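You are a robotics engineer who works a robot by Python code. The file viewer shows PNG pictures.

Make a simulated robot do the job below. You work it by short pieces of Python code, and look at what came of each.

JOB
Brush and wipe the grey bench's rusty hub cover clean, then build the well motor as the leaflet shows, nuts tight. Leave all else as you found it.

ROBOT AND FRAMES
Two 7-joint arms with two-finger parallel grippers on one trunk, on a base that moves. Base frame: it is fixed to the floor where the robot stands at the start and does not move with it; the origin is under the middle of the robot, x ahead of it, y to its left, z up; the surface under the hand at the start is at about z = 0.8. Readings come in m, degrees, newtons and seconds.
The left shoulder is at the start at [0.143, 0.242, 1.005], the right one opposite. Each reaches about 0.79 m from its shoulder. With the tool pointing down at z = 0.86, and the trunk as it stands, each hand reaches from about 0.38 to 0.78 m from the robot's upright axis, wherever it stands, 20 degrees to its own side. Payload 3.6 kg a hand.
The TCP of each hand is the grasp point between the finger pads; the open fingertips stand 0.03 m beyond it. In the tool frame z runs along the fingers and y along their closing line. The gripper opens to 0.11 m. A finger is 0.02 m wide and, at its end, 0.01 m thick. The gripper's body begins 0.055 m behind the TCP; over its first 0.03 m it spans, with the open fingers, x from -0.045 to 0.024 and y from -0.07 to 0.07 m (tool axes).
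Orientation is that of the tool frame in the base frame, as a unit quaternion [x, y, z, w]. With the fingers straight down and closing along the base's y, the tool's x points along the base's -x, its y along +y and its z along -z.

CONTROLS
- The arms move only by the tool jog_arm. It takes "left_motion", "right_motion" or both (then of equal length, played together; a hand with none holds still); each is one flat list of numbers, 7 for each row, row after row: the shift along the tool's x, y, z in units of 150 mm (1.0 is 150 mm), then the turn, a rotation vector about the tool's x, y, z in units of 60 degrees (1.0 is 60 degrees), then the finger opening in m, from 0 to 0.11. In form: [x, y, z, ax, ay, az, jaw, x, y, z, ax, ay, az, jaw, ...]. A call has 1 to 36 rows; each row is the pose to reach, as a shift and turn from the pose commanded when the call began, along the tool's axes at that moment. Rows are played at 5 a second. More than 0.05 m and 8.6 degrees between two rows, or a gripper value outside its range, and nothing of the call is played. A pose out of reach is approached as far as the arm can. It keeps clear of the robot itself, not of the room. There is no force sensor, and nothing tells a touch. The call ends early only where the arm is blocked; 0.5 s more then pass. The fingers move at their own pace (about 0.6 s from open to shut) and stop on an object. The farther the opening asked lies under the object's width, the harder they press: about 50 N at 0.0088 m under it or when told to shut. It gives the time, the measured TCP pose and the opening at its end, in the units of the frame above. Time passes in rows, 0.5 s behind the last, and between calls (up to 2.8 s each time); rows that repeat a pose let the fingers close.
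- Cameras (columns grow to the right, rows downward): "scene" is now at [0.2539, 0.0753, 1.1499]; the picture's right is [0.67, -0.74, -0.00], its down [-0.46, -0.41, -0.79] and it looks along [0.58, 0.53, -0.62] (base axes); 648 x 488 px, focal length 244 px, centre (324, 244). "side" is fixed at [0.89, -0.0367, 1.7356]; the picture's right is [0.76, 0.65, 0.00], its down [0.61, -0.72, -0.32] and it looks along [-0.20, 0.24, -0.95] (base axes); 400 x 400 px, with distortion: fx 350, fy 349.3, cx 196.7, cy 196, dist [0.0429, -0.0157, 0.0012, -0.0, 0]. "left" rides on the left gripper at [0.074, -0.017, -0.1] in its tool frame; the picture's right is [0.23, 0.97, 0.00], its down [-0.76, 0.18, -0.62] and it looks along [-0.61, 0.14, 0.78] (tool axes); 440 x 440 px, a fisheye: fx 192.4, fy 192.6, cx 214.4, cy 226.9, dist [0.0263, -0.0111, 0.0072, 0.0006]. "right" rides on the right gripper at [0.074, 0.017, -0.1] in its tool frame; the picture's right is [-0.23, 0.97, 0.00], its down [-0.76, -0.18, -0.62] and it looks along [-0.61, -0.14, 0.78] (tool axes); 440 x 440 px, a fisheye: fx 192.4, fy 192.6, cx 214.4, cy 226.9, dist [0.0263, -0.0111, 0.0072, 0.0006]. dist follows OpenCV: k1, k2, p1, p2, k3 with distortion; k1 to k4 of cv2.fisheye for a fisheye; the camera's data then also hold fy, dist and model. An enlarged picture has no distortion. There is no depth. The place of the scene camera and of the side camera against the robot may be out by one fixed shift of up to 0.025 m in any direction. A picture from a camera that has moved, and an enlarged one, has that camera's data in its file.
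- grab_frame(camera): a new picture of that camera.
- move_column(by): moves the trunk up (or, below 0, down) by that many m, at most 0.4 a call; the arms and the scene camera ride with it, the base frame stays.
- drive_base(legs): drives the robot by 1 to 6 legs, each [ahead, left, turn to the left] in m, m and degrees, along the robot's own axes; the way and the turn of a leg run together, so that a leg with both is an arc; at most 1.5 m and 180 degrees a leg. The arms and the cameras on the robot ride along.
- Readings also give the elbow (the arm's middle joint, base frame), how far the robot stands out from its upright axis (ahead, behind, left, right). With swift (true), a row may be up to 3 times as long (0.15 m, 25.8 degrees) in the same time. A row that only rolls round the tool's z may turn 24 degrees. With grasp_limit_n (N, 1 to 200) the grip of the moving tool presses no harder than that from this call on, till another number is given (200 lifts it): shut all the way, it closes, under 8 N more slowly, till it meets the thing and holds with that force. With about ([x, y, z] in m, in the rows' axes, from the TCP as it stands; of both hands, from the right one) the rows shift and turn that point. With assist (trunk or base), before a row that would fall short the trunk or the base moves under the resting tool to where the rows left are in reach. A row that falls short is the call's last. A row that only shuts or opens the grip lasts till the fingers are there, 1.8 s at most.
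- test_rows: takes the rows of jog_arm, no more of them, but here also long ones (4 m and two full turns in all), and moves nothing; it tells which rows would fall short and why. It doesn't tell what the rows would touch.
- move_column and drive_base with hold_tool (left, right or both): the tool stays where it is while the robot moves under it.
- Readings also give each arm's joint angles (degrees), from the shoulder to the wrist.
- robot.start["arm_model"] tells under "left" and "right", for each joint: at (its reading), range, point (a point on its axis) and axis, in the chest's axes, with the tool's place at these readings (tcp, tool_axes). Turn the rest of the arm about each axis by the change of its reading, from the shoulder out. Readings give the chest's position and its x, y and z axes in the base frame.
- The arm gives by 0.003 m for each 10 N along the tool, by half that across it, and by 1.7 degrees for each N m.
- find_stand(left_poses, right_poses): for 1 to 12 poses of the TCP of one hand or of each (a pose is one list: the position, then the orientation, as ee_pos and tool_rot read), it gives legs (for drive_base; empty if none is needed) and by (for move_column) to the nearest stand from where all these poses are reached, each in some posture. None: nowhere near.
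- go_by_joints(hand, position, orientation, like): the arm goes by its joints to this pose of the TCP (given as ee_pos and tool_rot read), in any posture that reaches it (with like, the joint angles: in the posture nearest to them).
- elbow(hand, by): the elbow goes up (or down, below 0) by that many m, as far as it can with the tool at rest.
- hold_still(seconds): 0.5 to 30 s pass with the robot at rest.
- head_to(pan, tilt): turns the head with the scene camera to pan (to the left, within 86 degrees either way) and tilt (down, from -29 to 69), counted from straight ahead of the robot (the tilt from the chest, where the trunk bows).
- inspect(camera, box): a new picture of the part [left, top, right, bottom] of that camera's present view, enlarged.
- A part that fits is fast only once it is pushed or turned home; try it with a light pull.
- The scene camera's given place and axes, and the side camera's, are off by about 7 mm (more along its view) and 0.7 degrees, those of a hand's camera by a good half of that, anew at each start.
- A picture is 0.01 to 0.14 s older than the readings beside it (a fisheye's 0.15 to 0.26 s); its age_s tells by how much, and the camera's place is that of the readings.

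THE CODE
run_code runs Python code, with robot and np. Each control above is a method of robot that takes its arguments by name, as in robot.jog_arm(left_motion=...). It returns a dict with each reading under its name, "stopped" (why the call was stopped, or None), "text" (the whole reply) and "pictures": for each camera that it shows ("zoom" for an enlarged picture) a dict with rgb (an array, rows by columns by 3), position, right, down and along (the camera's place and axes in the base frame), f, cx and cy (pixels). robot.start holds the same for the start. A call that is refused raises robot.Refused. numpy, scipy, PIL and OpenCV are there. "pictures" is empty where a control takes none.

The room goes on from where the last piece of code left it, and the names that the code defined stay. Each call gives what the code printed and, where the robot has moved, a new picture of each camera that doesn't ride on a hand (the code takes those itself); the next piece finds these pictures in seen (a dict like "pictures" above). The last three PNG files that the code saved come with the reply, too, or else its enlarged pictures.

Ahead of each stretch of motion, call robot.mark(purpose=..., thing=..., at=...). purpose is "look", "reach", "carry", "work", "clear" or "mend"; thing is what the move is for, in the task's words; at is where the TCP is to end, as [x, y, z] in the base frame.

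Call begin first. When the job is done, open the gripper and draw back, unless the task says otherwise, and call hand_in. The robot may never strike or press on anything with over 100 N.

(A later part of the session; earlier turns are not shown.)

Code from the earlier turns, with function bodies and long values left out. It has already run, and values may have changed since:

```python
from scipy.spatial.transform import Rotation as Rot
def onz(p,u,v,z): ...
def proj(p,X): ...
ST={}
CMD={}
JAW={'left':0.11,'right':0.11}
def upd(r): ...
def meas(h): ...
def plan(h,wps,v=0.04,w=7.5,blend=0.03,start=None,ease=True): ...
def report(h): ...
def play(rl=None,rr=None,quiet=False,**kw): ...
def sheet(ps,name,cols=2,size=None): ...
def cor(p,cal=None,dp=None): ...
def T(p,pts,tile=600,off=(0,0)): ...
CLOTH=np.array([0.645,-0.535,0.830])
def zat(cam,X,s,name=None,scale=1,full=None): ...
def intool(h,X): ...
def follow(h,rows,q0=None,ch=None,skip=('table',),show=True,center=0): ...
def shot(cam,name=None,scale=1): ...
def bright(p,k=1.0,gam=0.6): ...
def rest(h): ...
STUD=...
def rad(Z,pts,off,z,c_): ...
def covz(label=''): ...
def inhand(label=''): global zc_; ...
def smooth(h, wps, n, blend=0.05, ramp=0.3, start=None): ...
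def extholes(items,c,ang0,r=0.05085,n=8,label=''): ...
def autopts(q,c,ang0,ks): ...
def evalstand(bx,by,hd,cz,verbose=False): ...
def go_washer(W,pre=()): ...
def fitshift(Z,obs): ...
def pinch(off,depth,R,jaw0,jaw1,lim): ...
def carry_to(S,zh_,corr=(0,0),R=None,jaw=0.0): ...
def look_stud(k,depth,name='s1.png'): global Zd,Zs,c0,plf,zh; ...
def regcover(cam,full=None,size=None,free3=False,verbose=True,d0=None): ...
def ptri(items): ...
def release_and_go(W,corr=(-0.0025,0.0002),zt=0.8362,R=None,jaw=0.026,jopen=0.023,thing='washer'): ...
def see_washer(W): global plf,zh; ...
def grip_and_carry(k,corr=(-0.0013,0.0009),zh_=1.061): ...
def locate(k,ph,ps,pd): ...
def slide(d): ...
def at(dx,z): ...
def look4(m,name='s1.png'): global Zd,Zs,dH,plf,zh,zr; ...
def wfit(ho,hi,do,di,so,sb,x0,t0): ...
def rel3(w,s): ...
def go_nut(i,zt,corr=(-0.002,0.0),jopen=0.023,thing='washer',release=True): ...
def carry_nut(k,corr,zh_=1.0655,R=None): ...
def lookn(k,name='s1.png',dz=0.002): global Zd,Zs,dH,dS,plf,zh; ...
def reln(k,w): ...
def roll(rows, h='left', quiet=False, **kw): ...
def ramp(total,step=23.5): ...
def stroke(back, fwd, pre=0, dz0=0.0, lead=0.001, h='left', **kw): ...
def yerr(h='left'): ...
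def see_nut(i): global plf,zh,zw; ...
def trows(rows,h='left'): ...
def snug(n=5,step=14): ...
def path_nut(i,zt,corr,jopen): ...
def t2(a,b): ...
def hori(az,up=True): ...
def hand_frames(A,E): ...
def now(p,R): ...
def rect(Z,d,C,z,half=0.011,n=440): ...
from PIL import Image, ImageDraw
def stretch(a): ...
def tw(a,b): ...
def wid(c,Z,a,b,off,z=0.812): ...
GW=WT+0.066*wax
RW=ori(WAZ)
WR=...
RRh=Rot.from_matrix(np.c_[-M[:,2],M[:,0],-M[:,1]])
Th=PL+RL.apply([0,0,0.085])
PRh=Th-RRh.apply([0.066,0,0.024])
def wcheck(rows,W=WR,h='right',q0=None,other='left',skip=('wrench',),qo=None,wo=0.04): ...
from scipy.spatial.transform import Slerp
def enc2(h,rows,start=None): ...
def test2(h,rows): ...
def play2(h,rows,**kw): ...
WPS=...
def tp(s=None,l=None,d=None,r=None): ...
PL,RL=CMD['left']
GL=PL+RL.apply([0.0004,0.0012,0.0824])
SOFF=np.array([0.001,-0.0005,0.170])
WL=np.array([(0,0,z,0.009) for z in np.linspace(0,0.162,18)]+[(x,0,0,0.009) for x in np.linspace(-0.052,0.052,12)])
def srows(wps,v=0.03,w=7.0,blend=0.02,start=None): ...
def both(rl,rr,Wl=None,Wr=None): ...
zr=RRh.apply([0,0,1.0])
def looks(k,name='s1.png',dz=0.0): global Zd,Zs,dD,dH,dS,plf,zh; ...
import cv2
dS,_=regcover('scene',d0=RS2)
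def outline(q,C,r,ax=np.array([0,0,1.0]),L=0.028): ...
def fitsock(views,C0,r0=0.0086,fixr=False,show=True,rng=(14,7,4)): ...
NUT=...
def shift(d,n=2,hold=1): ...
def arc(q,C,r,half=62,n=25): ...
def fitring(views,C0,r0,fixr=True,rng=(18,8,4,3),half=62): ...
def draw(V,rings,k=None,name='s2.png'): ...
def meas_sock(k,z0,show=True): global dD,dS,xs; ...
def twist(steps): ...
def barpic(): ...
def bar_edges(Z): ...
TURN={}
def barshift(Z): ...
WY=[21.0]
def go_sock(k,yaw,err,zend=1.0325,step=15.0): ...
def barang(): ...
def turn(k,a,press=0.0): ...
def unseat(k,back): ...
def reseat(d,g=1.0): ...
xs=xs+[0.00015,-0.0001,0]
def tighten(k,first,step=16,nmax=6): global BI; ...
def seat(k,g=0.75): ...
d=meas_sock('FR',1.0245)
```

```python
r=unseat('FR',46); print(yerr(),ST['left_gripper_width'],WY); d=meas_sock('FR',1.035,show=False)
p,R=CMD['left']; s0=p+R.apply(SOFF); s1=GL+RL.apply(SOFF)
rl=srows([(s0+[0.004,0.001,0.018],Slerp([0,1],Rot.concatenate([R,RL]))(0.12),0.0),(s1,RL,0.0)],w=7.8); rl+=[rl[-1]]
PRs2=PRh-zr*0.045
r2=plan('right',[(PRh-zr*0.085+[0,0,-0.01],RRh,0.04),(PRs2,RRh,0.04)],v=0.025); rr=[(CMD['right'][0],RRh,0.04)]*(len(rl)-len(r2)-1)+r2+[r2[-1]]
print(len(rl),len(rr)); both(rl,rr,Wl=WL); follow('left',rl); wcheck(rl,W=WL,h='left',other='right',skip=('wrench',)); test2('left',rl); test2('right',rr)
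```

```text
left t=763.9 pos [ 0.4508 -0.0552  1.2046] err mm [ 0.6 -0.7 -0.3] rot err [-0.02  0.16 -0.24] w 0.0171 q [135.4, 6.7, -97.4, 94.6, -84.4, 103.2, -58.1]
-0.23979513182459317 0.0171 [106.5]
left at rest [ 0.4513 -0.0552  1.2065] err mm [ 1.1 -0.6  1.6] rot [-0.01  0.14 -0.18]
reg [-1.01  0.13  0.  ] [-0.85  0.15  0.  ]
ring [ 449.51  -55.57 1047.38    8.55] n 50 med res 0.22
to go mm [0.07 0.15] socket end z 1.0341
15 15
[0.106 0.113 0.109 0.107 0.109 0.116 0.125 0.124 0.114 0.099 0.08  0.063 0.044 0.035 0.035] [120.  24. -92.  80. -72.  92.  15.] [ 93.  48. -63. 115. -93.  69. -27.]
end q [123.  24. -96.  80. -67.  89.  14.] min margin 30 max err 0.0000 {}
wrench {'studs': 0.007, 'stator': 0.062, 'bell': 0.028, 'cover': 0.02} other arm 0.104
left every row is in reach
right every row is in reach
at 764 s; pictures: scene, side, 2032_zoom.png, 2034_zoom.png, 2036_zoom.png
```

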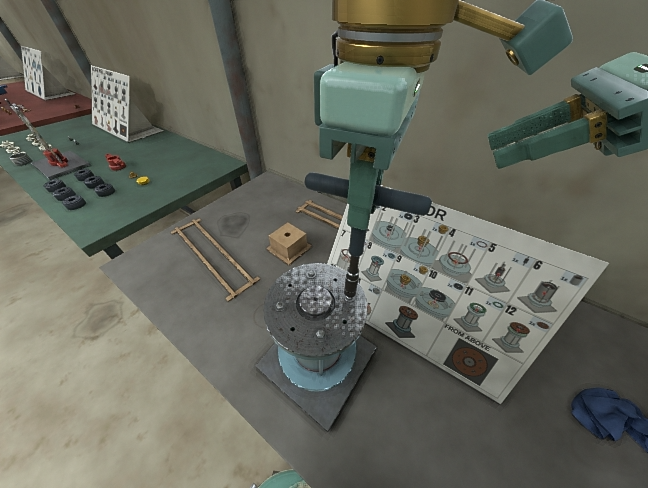

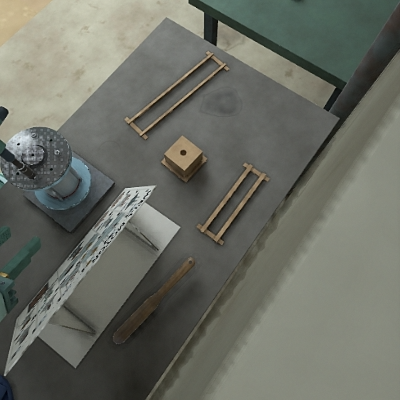

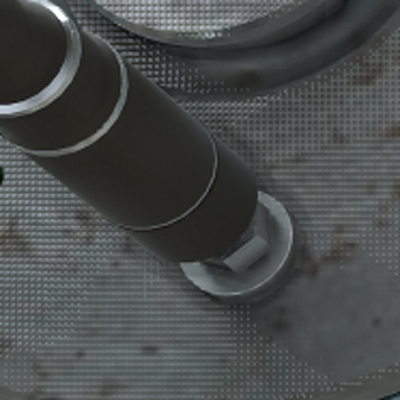

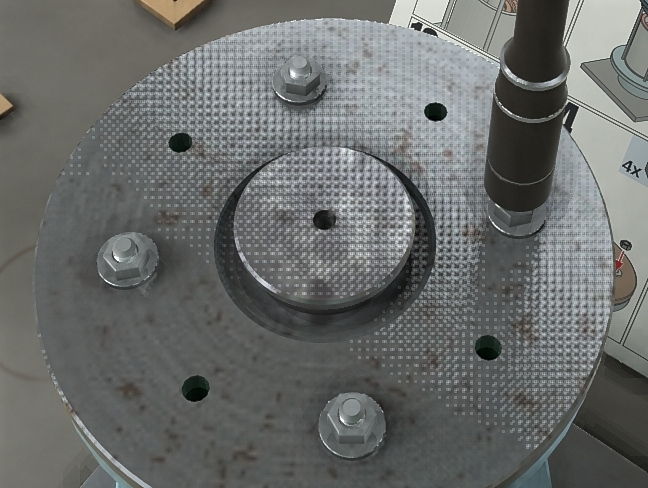

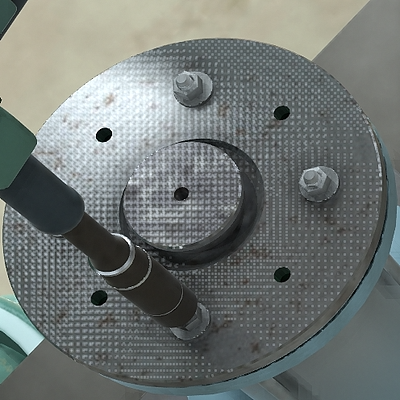

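```python
ims=[]
for k,e in (('FL',59),('FR',23.5),('NL',23.8),('NR',10.7)):
    Z=zat('scene',STUD[k]+[0,0,-0.0036],20); im=np.ascontiguousarray(stretch(rect(Z,dS,np.r_[NUT[k],0],1.0268)))
    for a in np.radians(e+60*np.arange(6)): cv2.circle(im,(int(220-115.5*np.sin(a)),int(220-115.5*np.cos(a))),3,(255,0,0),-1)
    ims.append(im)
Image.fromarray(np.hstack(ims)).save('s1.png')
```

```text
at 764 s; pictures: s1.png
```

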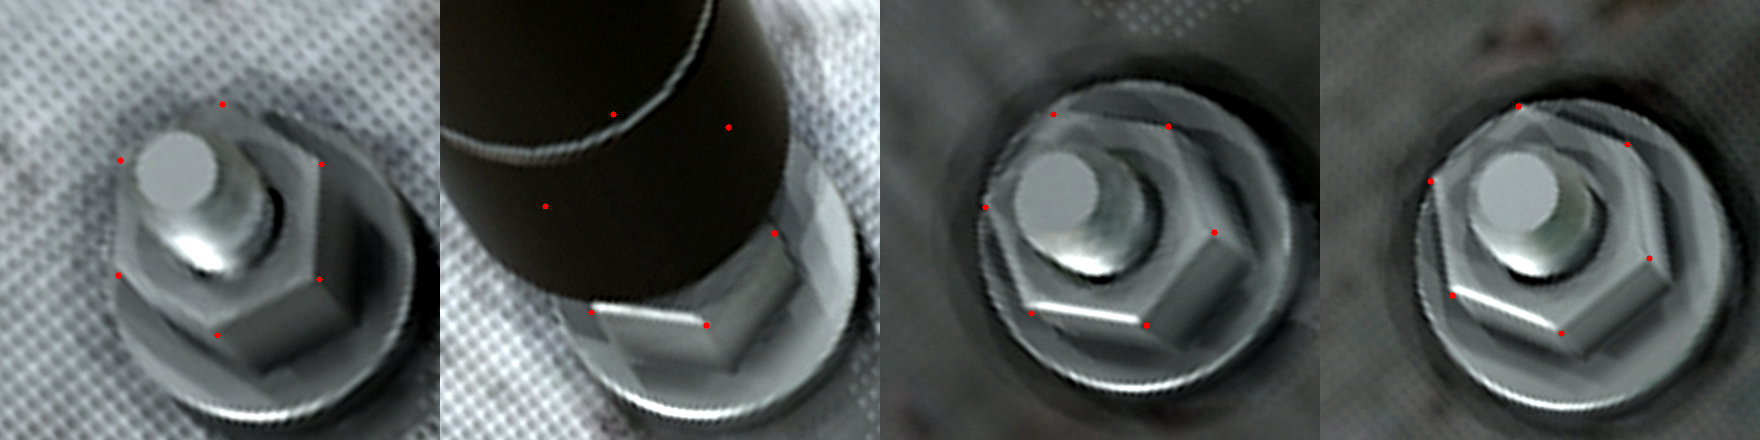

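```python
robot.mark(purpose='carry',thing='socket wrench',at=[float(v) for v in GL])
r=play(rl=rl,rr=rr)
plf=rest('left'); prt=rest('right')
Zs=zat('scene',Th-RRh.apply([0.05,0,0]),200); Zd=zat('side',Th-RRh.apply([0.04,0,0]),130)
sheet([bright(Zs),bright(Zd)],'s1.png',cols=2,size=900)
```

```text
left t=767.3 pos [0.5151 0.0535 1.2332] err mm [ 0.5 -0.4  0.1] rot err [-0.27  0.25 -0.22] w 0.0171 q [122.2, 24.0, -95.0, 80.0, -68.6, 90.3, 13.6]
right t=767.3 pos [ 0.5484 -0.0345  1.2174] err mm [0.2 0.4 1.7] rot err [ 0.22  0.19 -0.29] w 0.0404 q [92.1, 47.9, -60.9, 115.0, -94.7, 69.8, -26.4]
left at rest [0.5159 0.053  1.2332] err mm [ 1.3 -0.8  0.1] rot [-0.37  0.29 -0.13]
right at rest [ 0.5481 -0.0349  1.2166] err mm [-0.  -0.   0.9] rot [ 0.09  0.29 -0.23]
at 767 s; pictures: scene, side, s1.png
```

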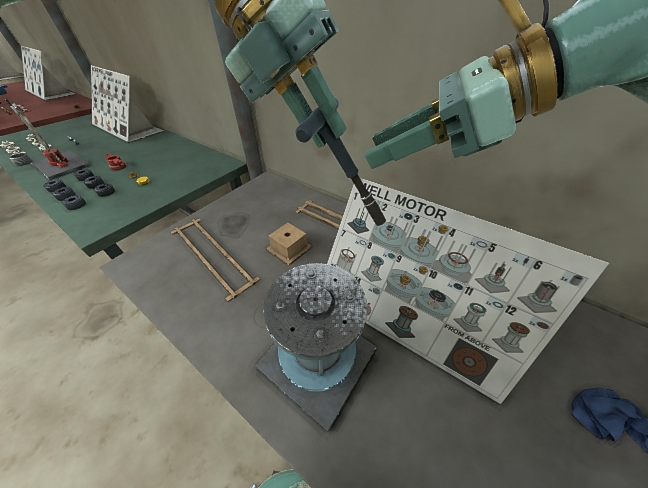

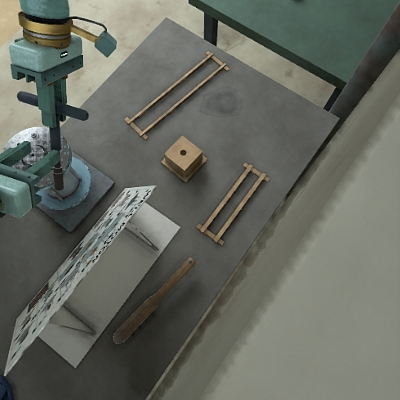

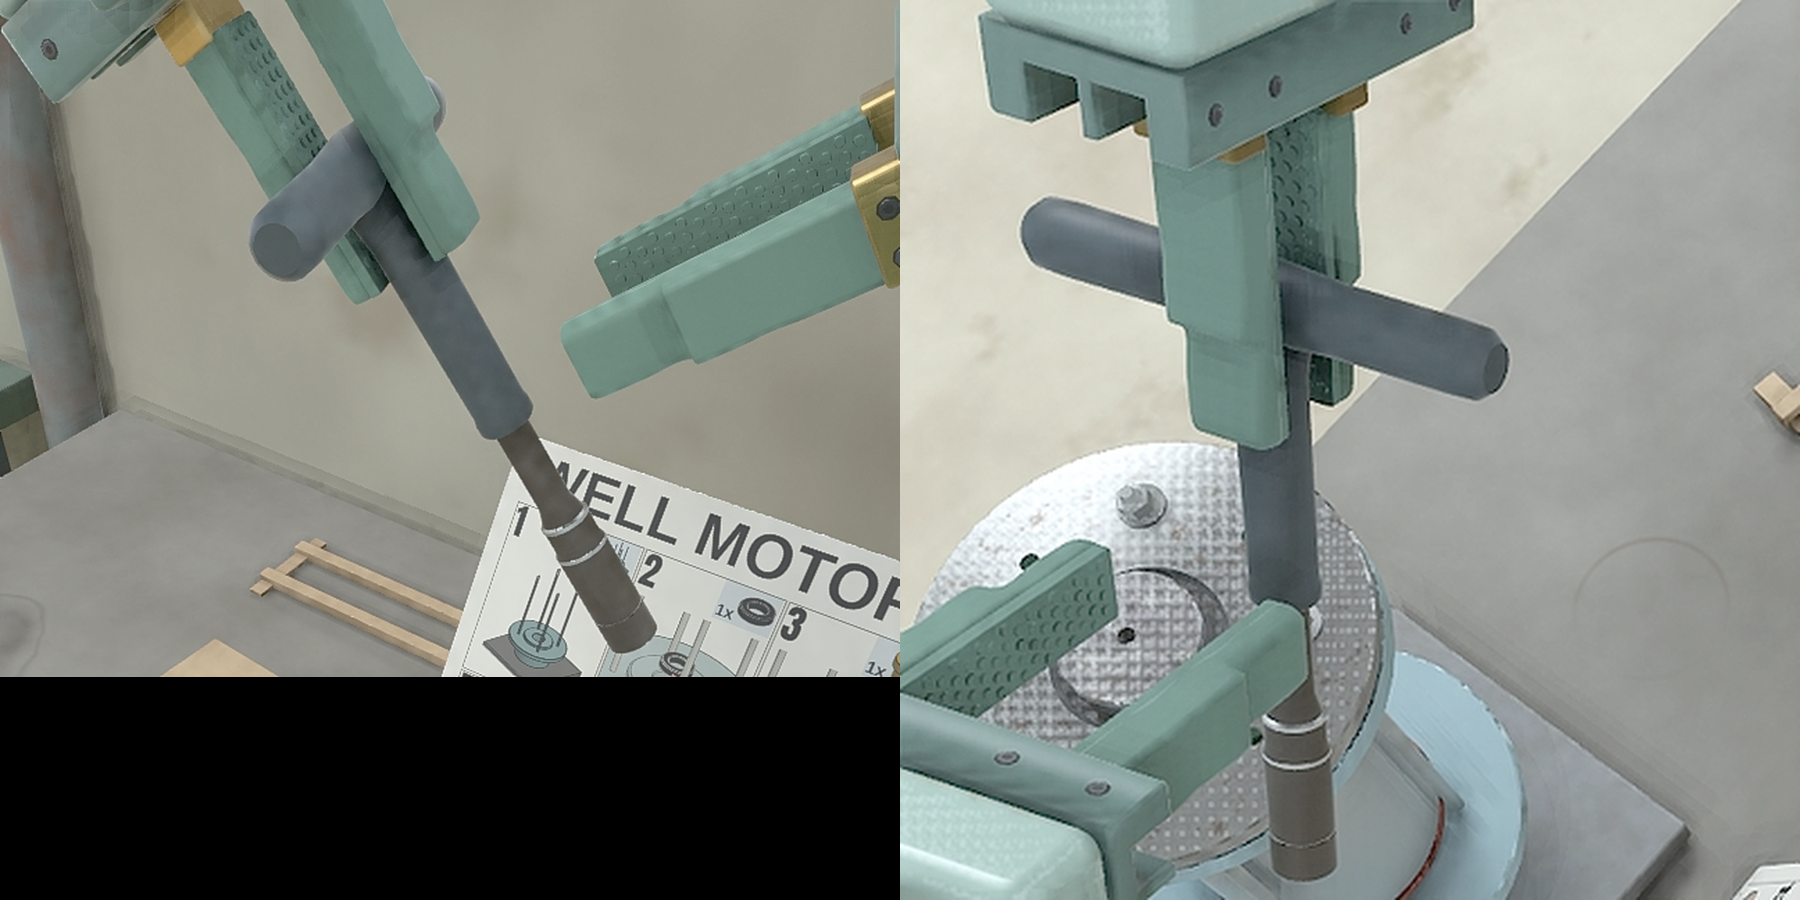

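```python
cs,cd=cor(Zs),cor(Zd)
def tp2(s,d): return ptri([(cs,T(Zs,[s],900,(0,0))[0]),(cd,T(Zd,[d],900,(900,0))[0])])
En=tp2((276,250),(1033,230)); Ef=tp2((423,96),(1496,364)); So=tp2((633,636),(1304,865)); Tm=(En+Ef)/2
G_=Tm+(So-Tm)/np.linalg.norm(So-Tm)*0.0677; off=intool('right',G_); print(np.round(off*1000,1),np.round(intool('right',So)*1000,1),np.round(intool('right',Tm)*1000,1))
if abs(off[0])<0.005 and abs(off[1])<0.006 and abs(off[2]-0.069)<0.005:
    p=CMD['right'][0]; GR=p+RRh.apply([off[0],off[1],off[2]-0.0232])
    rr=[(GR-zr*d_,RRh,j) for d_,j in ((0.032,0.04),(0.012,0.04),(0.002,0.035),(0,0.028),(0,0.0),(0,0.0))]
    robot.mark(purpose='reach',thing='socket wrench',at=[float(v) for v in GR])
    r=play(rr=rr,grasp_limit_n=200); report('left')
    prt=rest('right'); Zs=zat('scene',Th-RRh.apply([0.05,0,0]),200); Zr=zat('right',GR+zr*0.024,150,full=prt)
    sheet([bright(Zs),bright(Zr)],'s1.png',cols=2,size=850)
```

```text
tri [0.4585 0.0297 1.2343] [0.14 0.14]
tri [0.571  0.0737 1.2351] [0.52 0.52]
tri [ 0.5492 -0.0389  1.095 ] [0.29 0.29]
[ 0.1 -0.4 65.9] [-102.3   -0.    65.9] [67.8 -0.7 65.9]
right t=769.0 pos [ 0.5351 -0.0022  1.1907] err mm [-0.2  0.1 -0.6] rot err [-0.09  0.28 -0.04] w 0.0164 q [90.3, 42.6, -64.0, 113.6, -99.7, 66.4, -23.0]
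left t=769.0 pos [0.5153 0.0538 1.2332] err mm [ 0.7 -0.1  0.1] rot err [-0.12  0.05 -0.15] w 0.0171 q [122.3, 24.0, -95.0, 80.1, -68.6, 90.1, 13.7]
right at rest [ 0.5356 -0.0012  1.1922] err mm [0.3 1.  0.8] rot [-0.07  0.27 -0.03]
at 769 s; pictures: scene, side, s1.png
```

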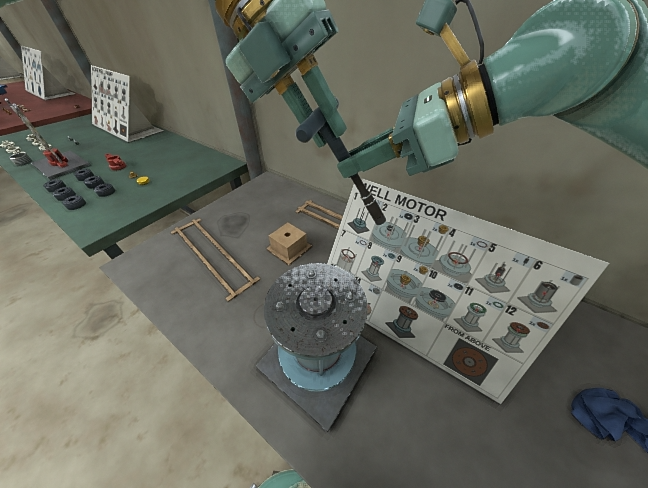

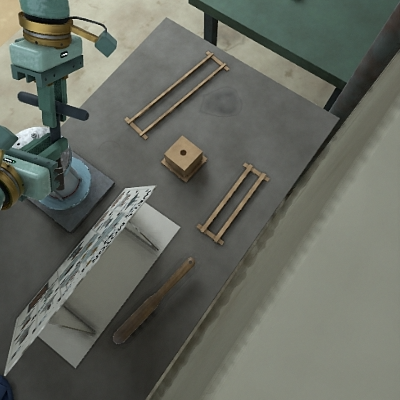

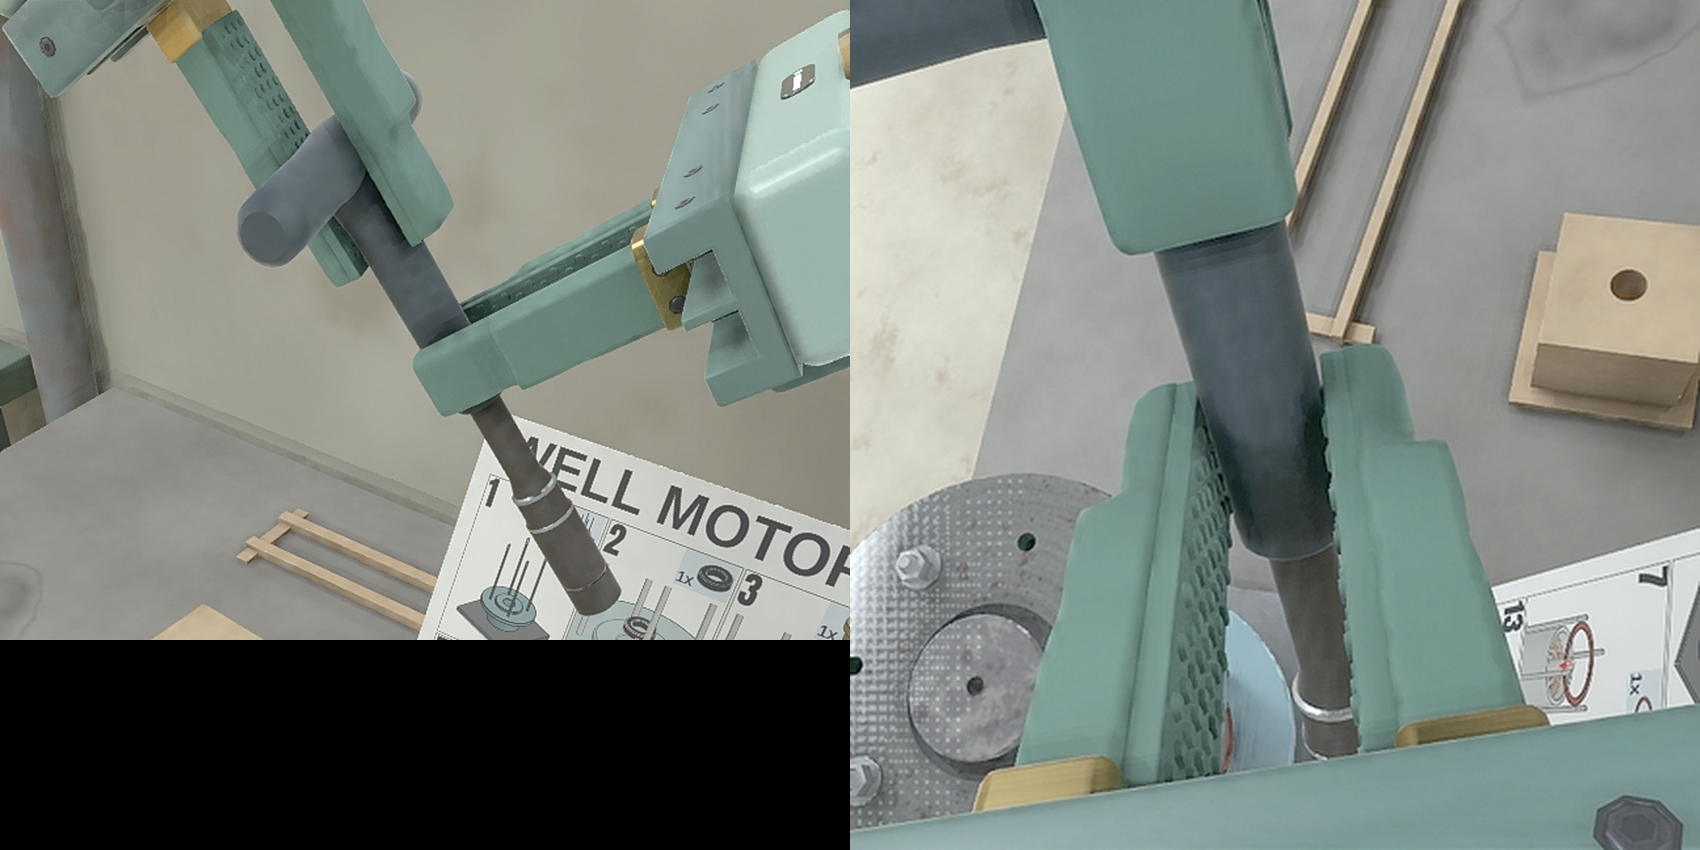

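```python
zl=RL.apply([0,0,1.0])
rl=[(GL-zl*d_,RL,0.05) for d_ in (0,0.018,0.05,0.08,0.092)]
GP=GW+[0,0,0.010]
back=[(w[0],w[1],0.0) for w in WPS[-2:0:-1]]+[(GW+[0,0,0.05],RW,0.0),(GP,RW,0.0)]
r2=plan('right',back,blend=0.08,w=8.0,v=0.042)
rr=[(GR,RRh,0.0)]*3+r2+[r2[-1]]; print(len(rr))
both(rl,rr,Wr=WR); follow('right',rr,skip=('table','wrench')); qs=wcheck(rr[3:-3]); ok=test2('right',rr) and test2('left',rl)
```

```text
34
[0.015 0.015 0.025 0.051 0.068 0.074 0.088 0.107 0.132 0.16  0.19  0.221 0.254 0.279 0.297 0.317 0.339 0.362 0.388 0.393 0.393 0.393 0.393 0.393 0.393 0.393
 0.393 0.393 0.393 0.393 0.393 0.393 0.393 0.393] [126.  25. -89.  68. -77. 111.   2.] [  73.   76.  -93.   77. -110.   74.   99.]
end q [  69.   76.  -88.   77. -112.   75.   99.] min margin 21 max err 0.0000 {}
wrench {'leaf': 0.037, 'table': 0.071} other arm -0.009
right every row is in reach
left every row is in reach
at 769 s; pictures: scene, side
```

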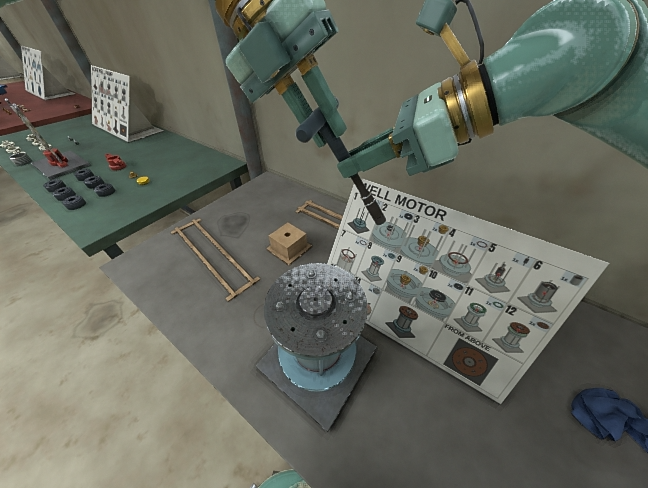

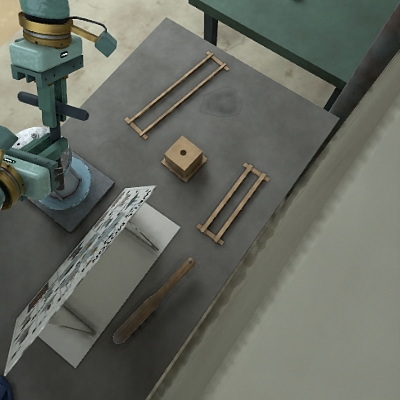

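```python
rl2=rl+[rl[-1]]*(len(rr)-len(rl))
robot.mark(purpose='carry',thing='socket wrench',at=[float(v) for v in GW])
r=robot.jog_arm(left_motion=enc2('left',rl2),right_motion=enc2('right',rr)); upd(r)
CMD['left']=rl2[-1][:2]; JAW['left']=0.05; CMD['right']=rr[-1][:2]; JAW['right']=0.0
print(r['stopped']); report('left'); report('right')
prt=rest('right'); Zr=zat('right',GP-[0,0,0.024],230,full=prt); Zd=zat('side',np.array([0.786,-0.345,0.812]),30)
sheet([bright(Zr),bright(Zd)],'s1.png',cols=2,size=850)
```

```text
None
left t=776.4 pos [0.497  0.1009 1.3066] err mm [ 1.2 -2.2 -2. ] rot err [-0.23  0.03 -0.15] w 0.0503 q [129.1, 24.8, -96.0, 68.1, -69.8, 107.0, 0.6]
right t=776.4 pos [ 0.8002 -0.4544  0.8432] err mm [ 1.4  0.1 -0.8] rot err [ 0.07  0.25 -0.05] w 0.0164 q [66.8, 75.4, -85.2, 75.8, -112.6, 76.0, 98.4]
right at rest [ 0.8003 -0.4544  0.8428] err mm [ 1.5  0.  -1.2] rot [ 0.08  0.22 -0.31]
at 776 s; pictures: scene, side, s1.png
```

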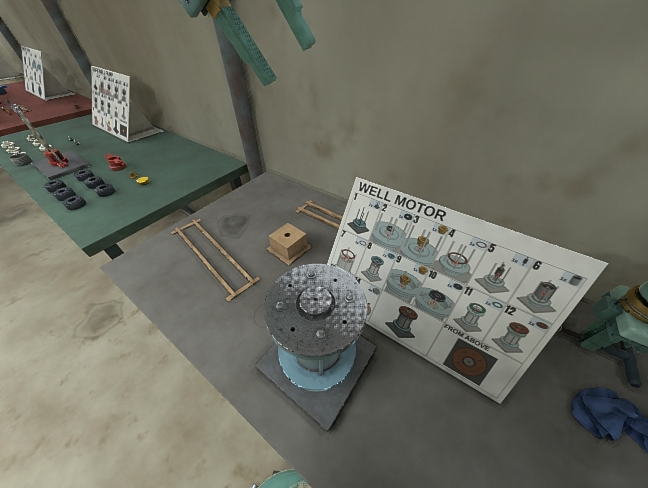

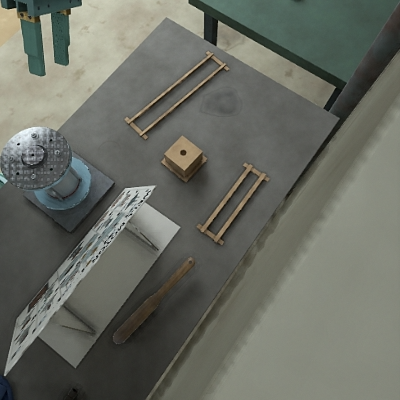

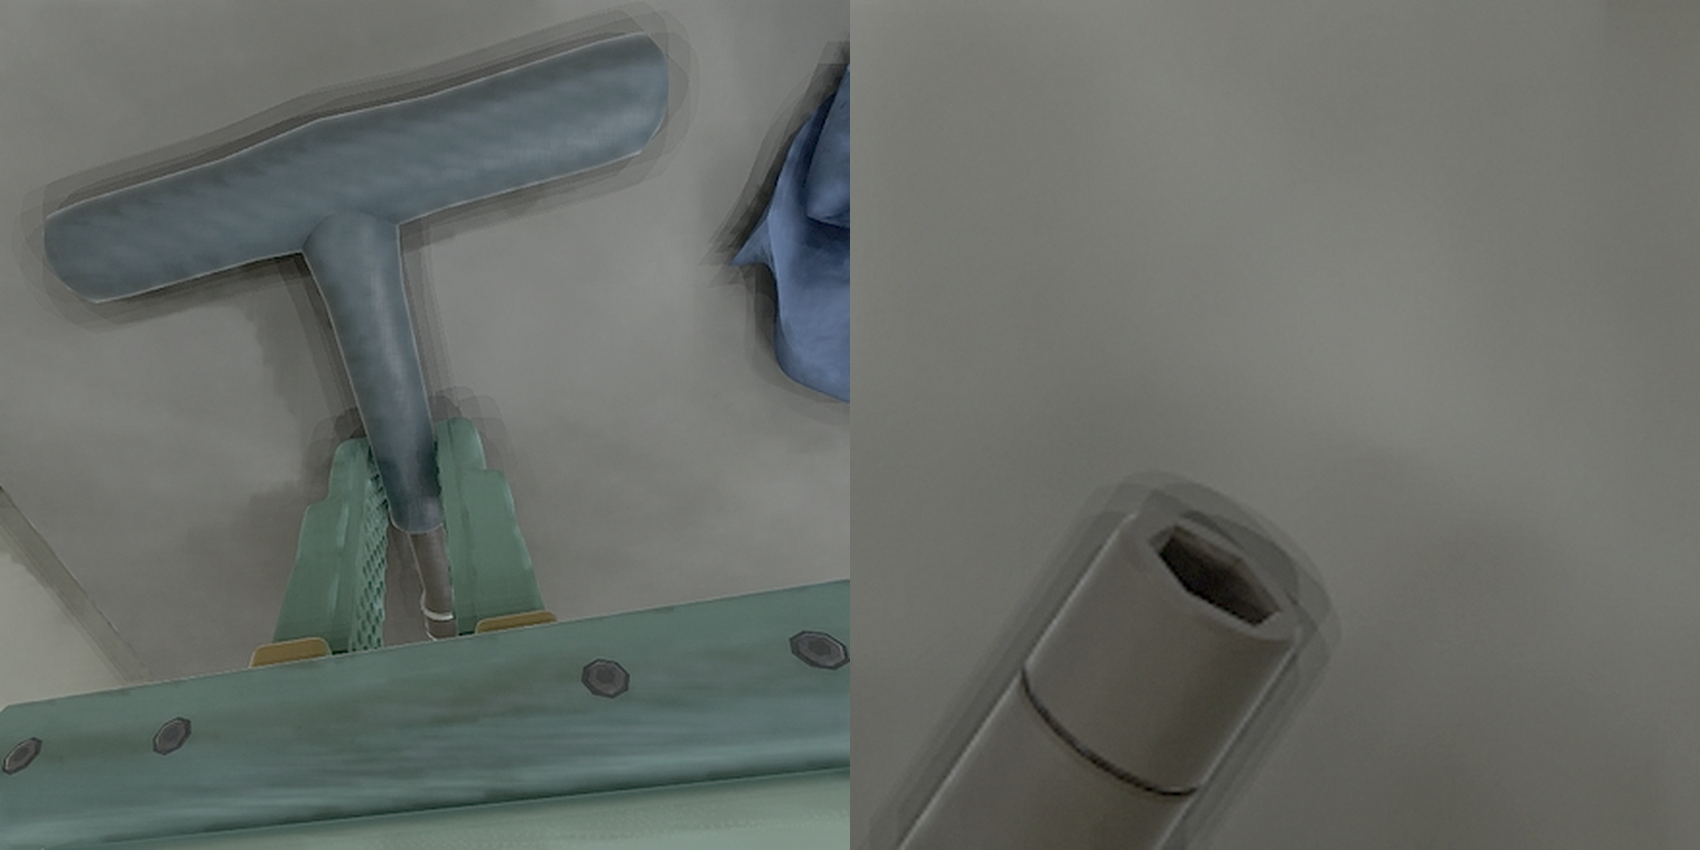

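```python
GD=GW-[0,0,0.0005]
r=play(rr=[(GD+[0,0,0.004],RW,0.0),(GD,RW,0.0),(GD,RW,0.0)],quiet=True)
Pend=np.array([0.70,-0.49,1.02])
robot.mark(purpose='clear',thing='socket wrench',at=[float(v) for v in Pend])
JAW['right']=0.045
rr=[(GD,RW,0.045)]+plan('right',[(GD+[0,0,0.05],RW,0.05),(Pend,RW,0.06)],blend=0.04); rr+=[rr[-1]]
follow('right',rr[2:],skip=('table','wrench')); r=play(rr=rr)
prt=rest('right'); Zr=zat('right',np.array([0.74,-0.46,0.808]),230,full=prt)
Za=zat('scene',np.array([0.412,-0.021,0.96]),170); Zb=zat('side',np.array([0.412,-0.021,0.95]),120); Zc=zat('scene',np.array([0.412,-0.021,1.022]),112)
sheet([bright(Zr),bright(Zb),bright(Za),bright(Zc)],'s1.png',cols=2,size=900)
```

```text
end q [  80.  103.  -76.  112. -120.  104.   96.] min margin 32 max err 0.0000 {}
right t=779.4 pos [ 0.6994 -0.4914  1.0184] err mm [-0.6 -1.4 -1.6] rot err [ 0.01 -0.16 -0.21] w 0.0595 q [80.8, 103.3, -76.2, 112.4, -120.2, 104.3, 96.0]
right at rest [ 0.6991 -0.4908  1.0179] err mm [-0.9 -0.8 -2.1] rot [ 0.09 -0.12 -0.23]
at 779 s; pictures: scene, side, s1.png
```

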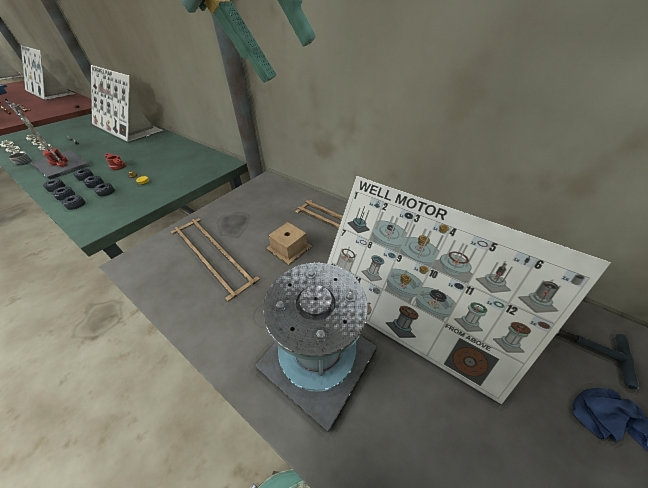

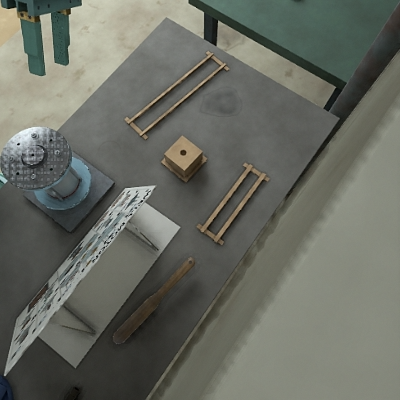

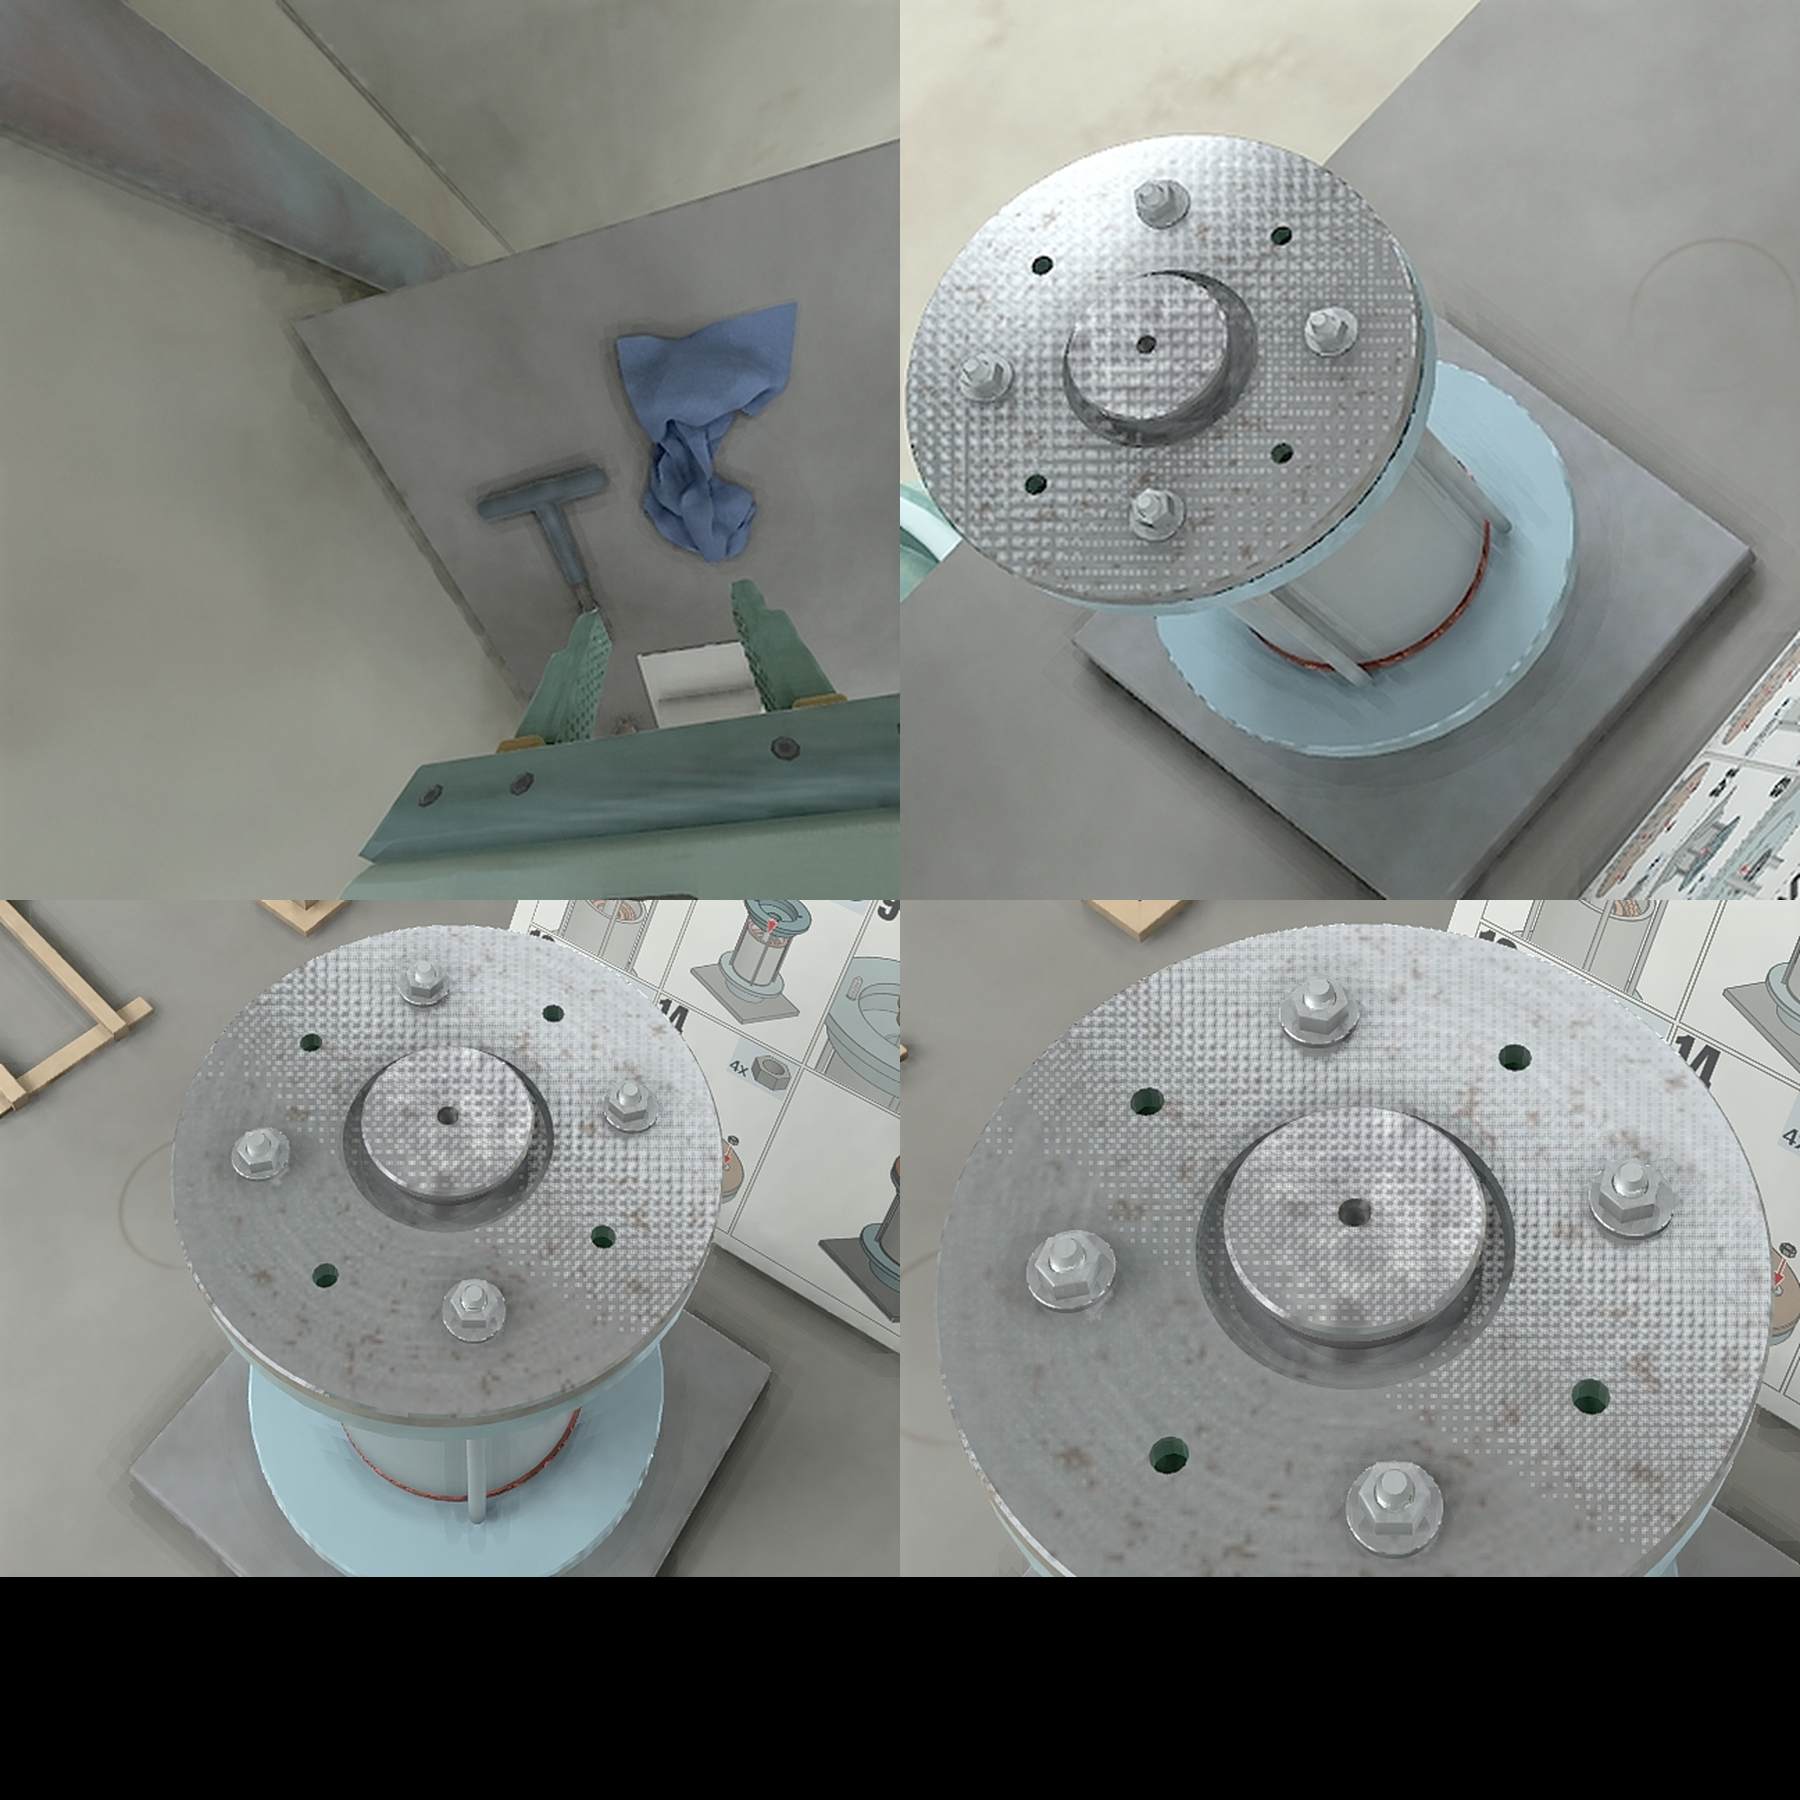

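```python
cr=cor(Zr)
for nm,uv,z in (('T end',(480,508),0.81),('T end',(607,478),0.81),('sleeve end',(578,580),0.81),('cloth',(700,432),0.808)):
    print(nm,onz(cr,*T(Zr,[uv],900,(0,0))[0],z).round(3))
print('before: T ends (0.868,-0.514) (0.746,-0.527), sleeve end (0.796,-0.438)')
s0=robot.start['pictures']; a=s0['side']['rgb']; b=shot('side')['rgb']
up=lambda im,s:cv2.resize(im,None,fx=s,fy=s,interpolation=cv2.INTER_CUBIC)
Image.fromarray(np.hstack([up(a,2.3),up(b,2.3)])).save('s1.png')
Image.fromarray(up(s0['scene']['rgb'],2)).save('s2.png')
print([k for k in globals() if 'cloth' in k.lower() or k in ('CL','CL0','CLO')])
```

```text
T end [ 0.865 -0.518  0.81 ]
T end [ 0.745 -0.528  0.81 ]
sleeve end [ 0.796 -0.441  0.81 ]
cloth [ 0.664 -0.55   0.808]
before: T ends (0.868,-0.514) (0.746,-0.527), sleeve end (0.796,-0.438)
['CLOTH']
at 779 s; pictures: s1.png, s2.png
```

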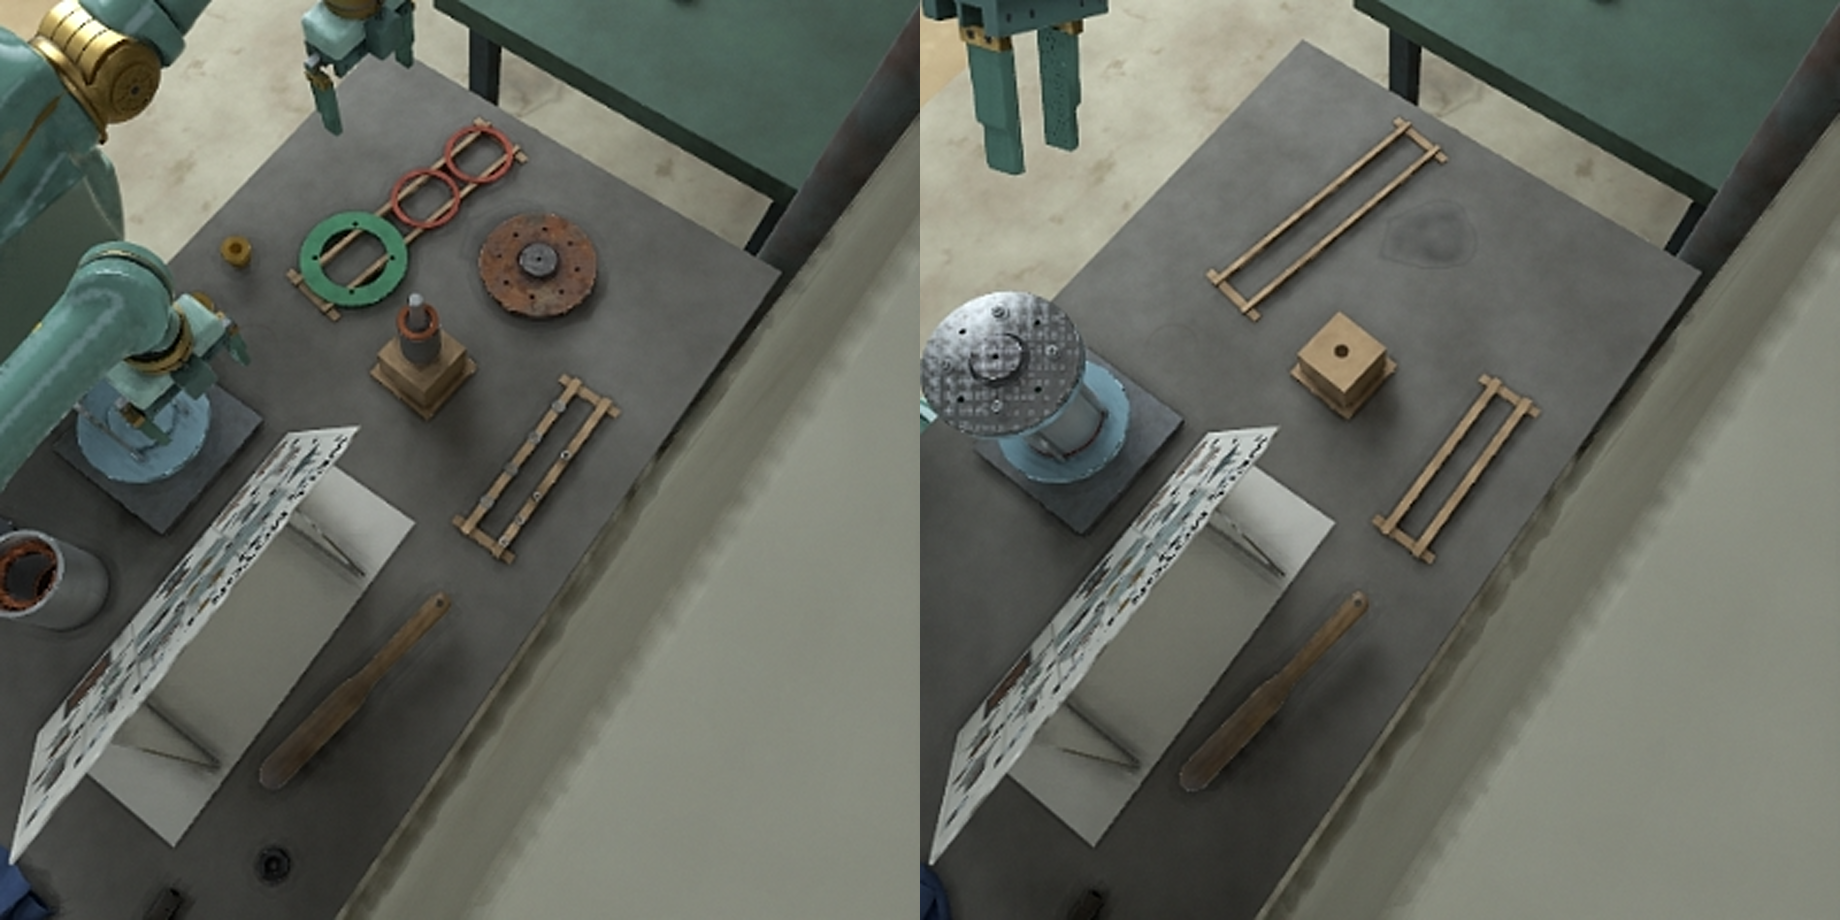

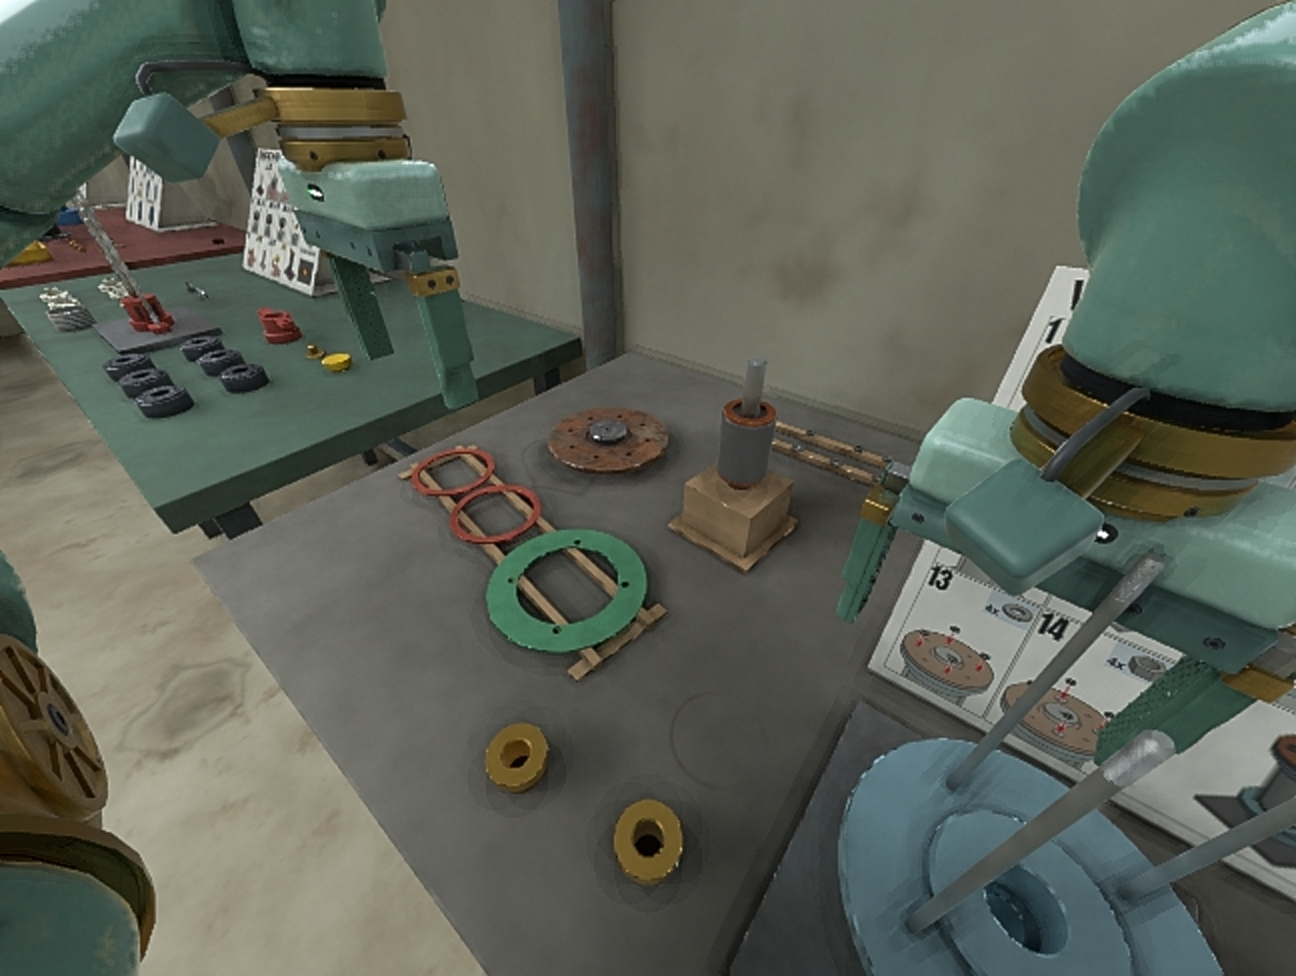

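```python
print(type(CLOTH), CLOTH if not isinstance(CLOTH,dict) else list(CLOTH)[:10])
g=np.arange(0.5,0.8,0.002); h_=np.arange(-0.72,-0.38,0.002); X,Y=np.meshgrid(g,h_,indexing='ij')
uv=proj(cr,np.c_[X.ravel(),Y.ravel(),np.full(X.size,0.808)]).astype(np.float32).reshape(X.shape+(2,))
im=cv2.remap(Zr['rgb'],uv[...,0],uv[...,1],cv2.INTER_LINEAR).astype(float); m=(im[...,2]>1.35*im[...,0])&(im[...,2]>im[...,1]*1.15)
print('cloth centre now',X[m].mean().round(3),Y[m].mean().round(3),'extent',X[m].min().round(3),X[m].max().round(3),Y[m].min().round(3),Y[m].max().round(3))
print(ST['left_gripper_width'],ST['right_gripper_width'],meas('left')[0],meas('right')[0])
```

```text
<class 'numpy.ndarray'> [ 0.645 -0.535  0.83 ]
cloth centre now 0.664 -0.537 extent 0.598 0.72 -0.612 -0.444
0.0503 0.0595 [0.4967 0.1007 1.3068] [ 0.6991 -0.4908  1.0179]
at 779 s; pictures: none, as the robot has not moved
```

Request:
hand_in()

```text
Handed in.
```

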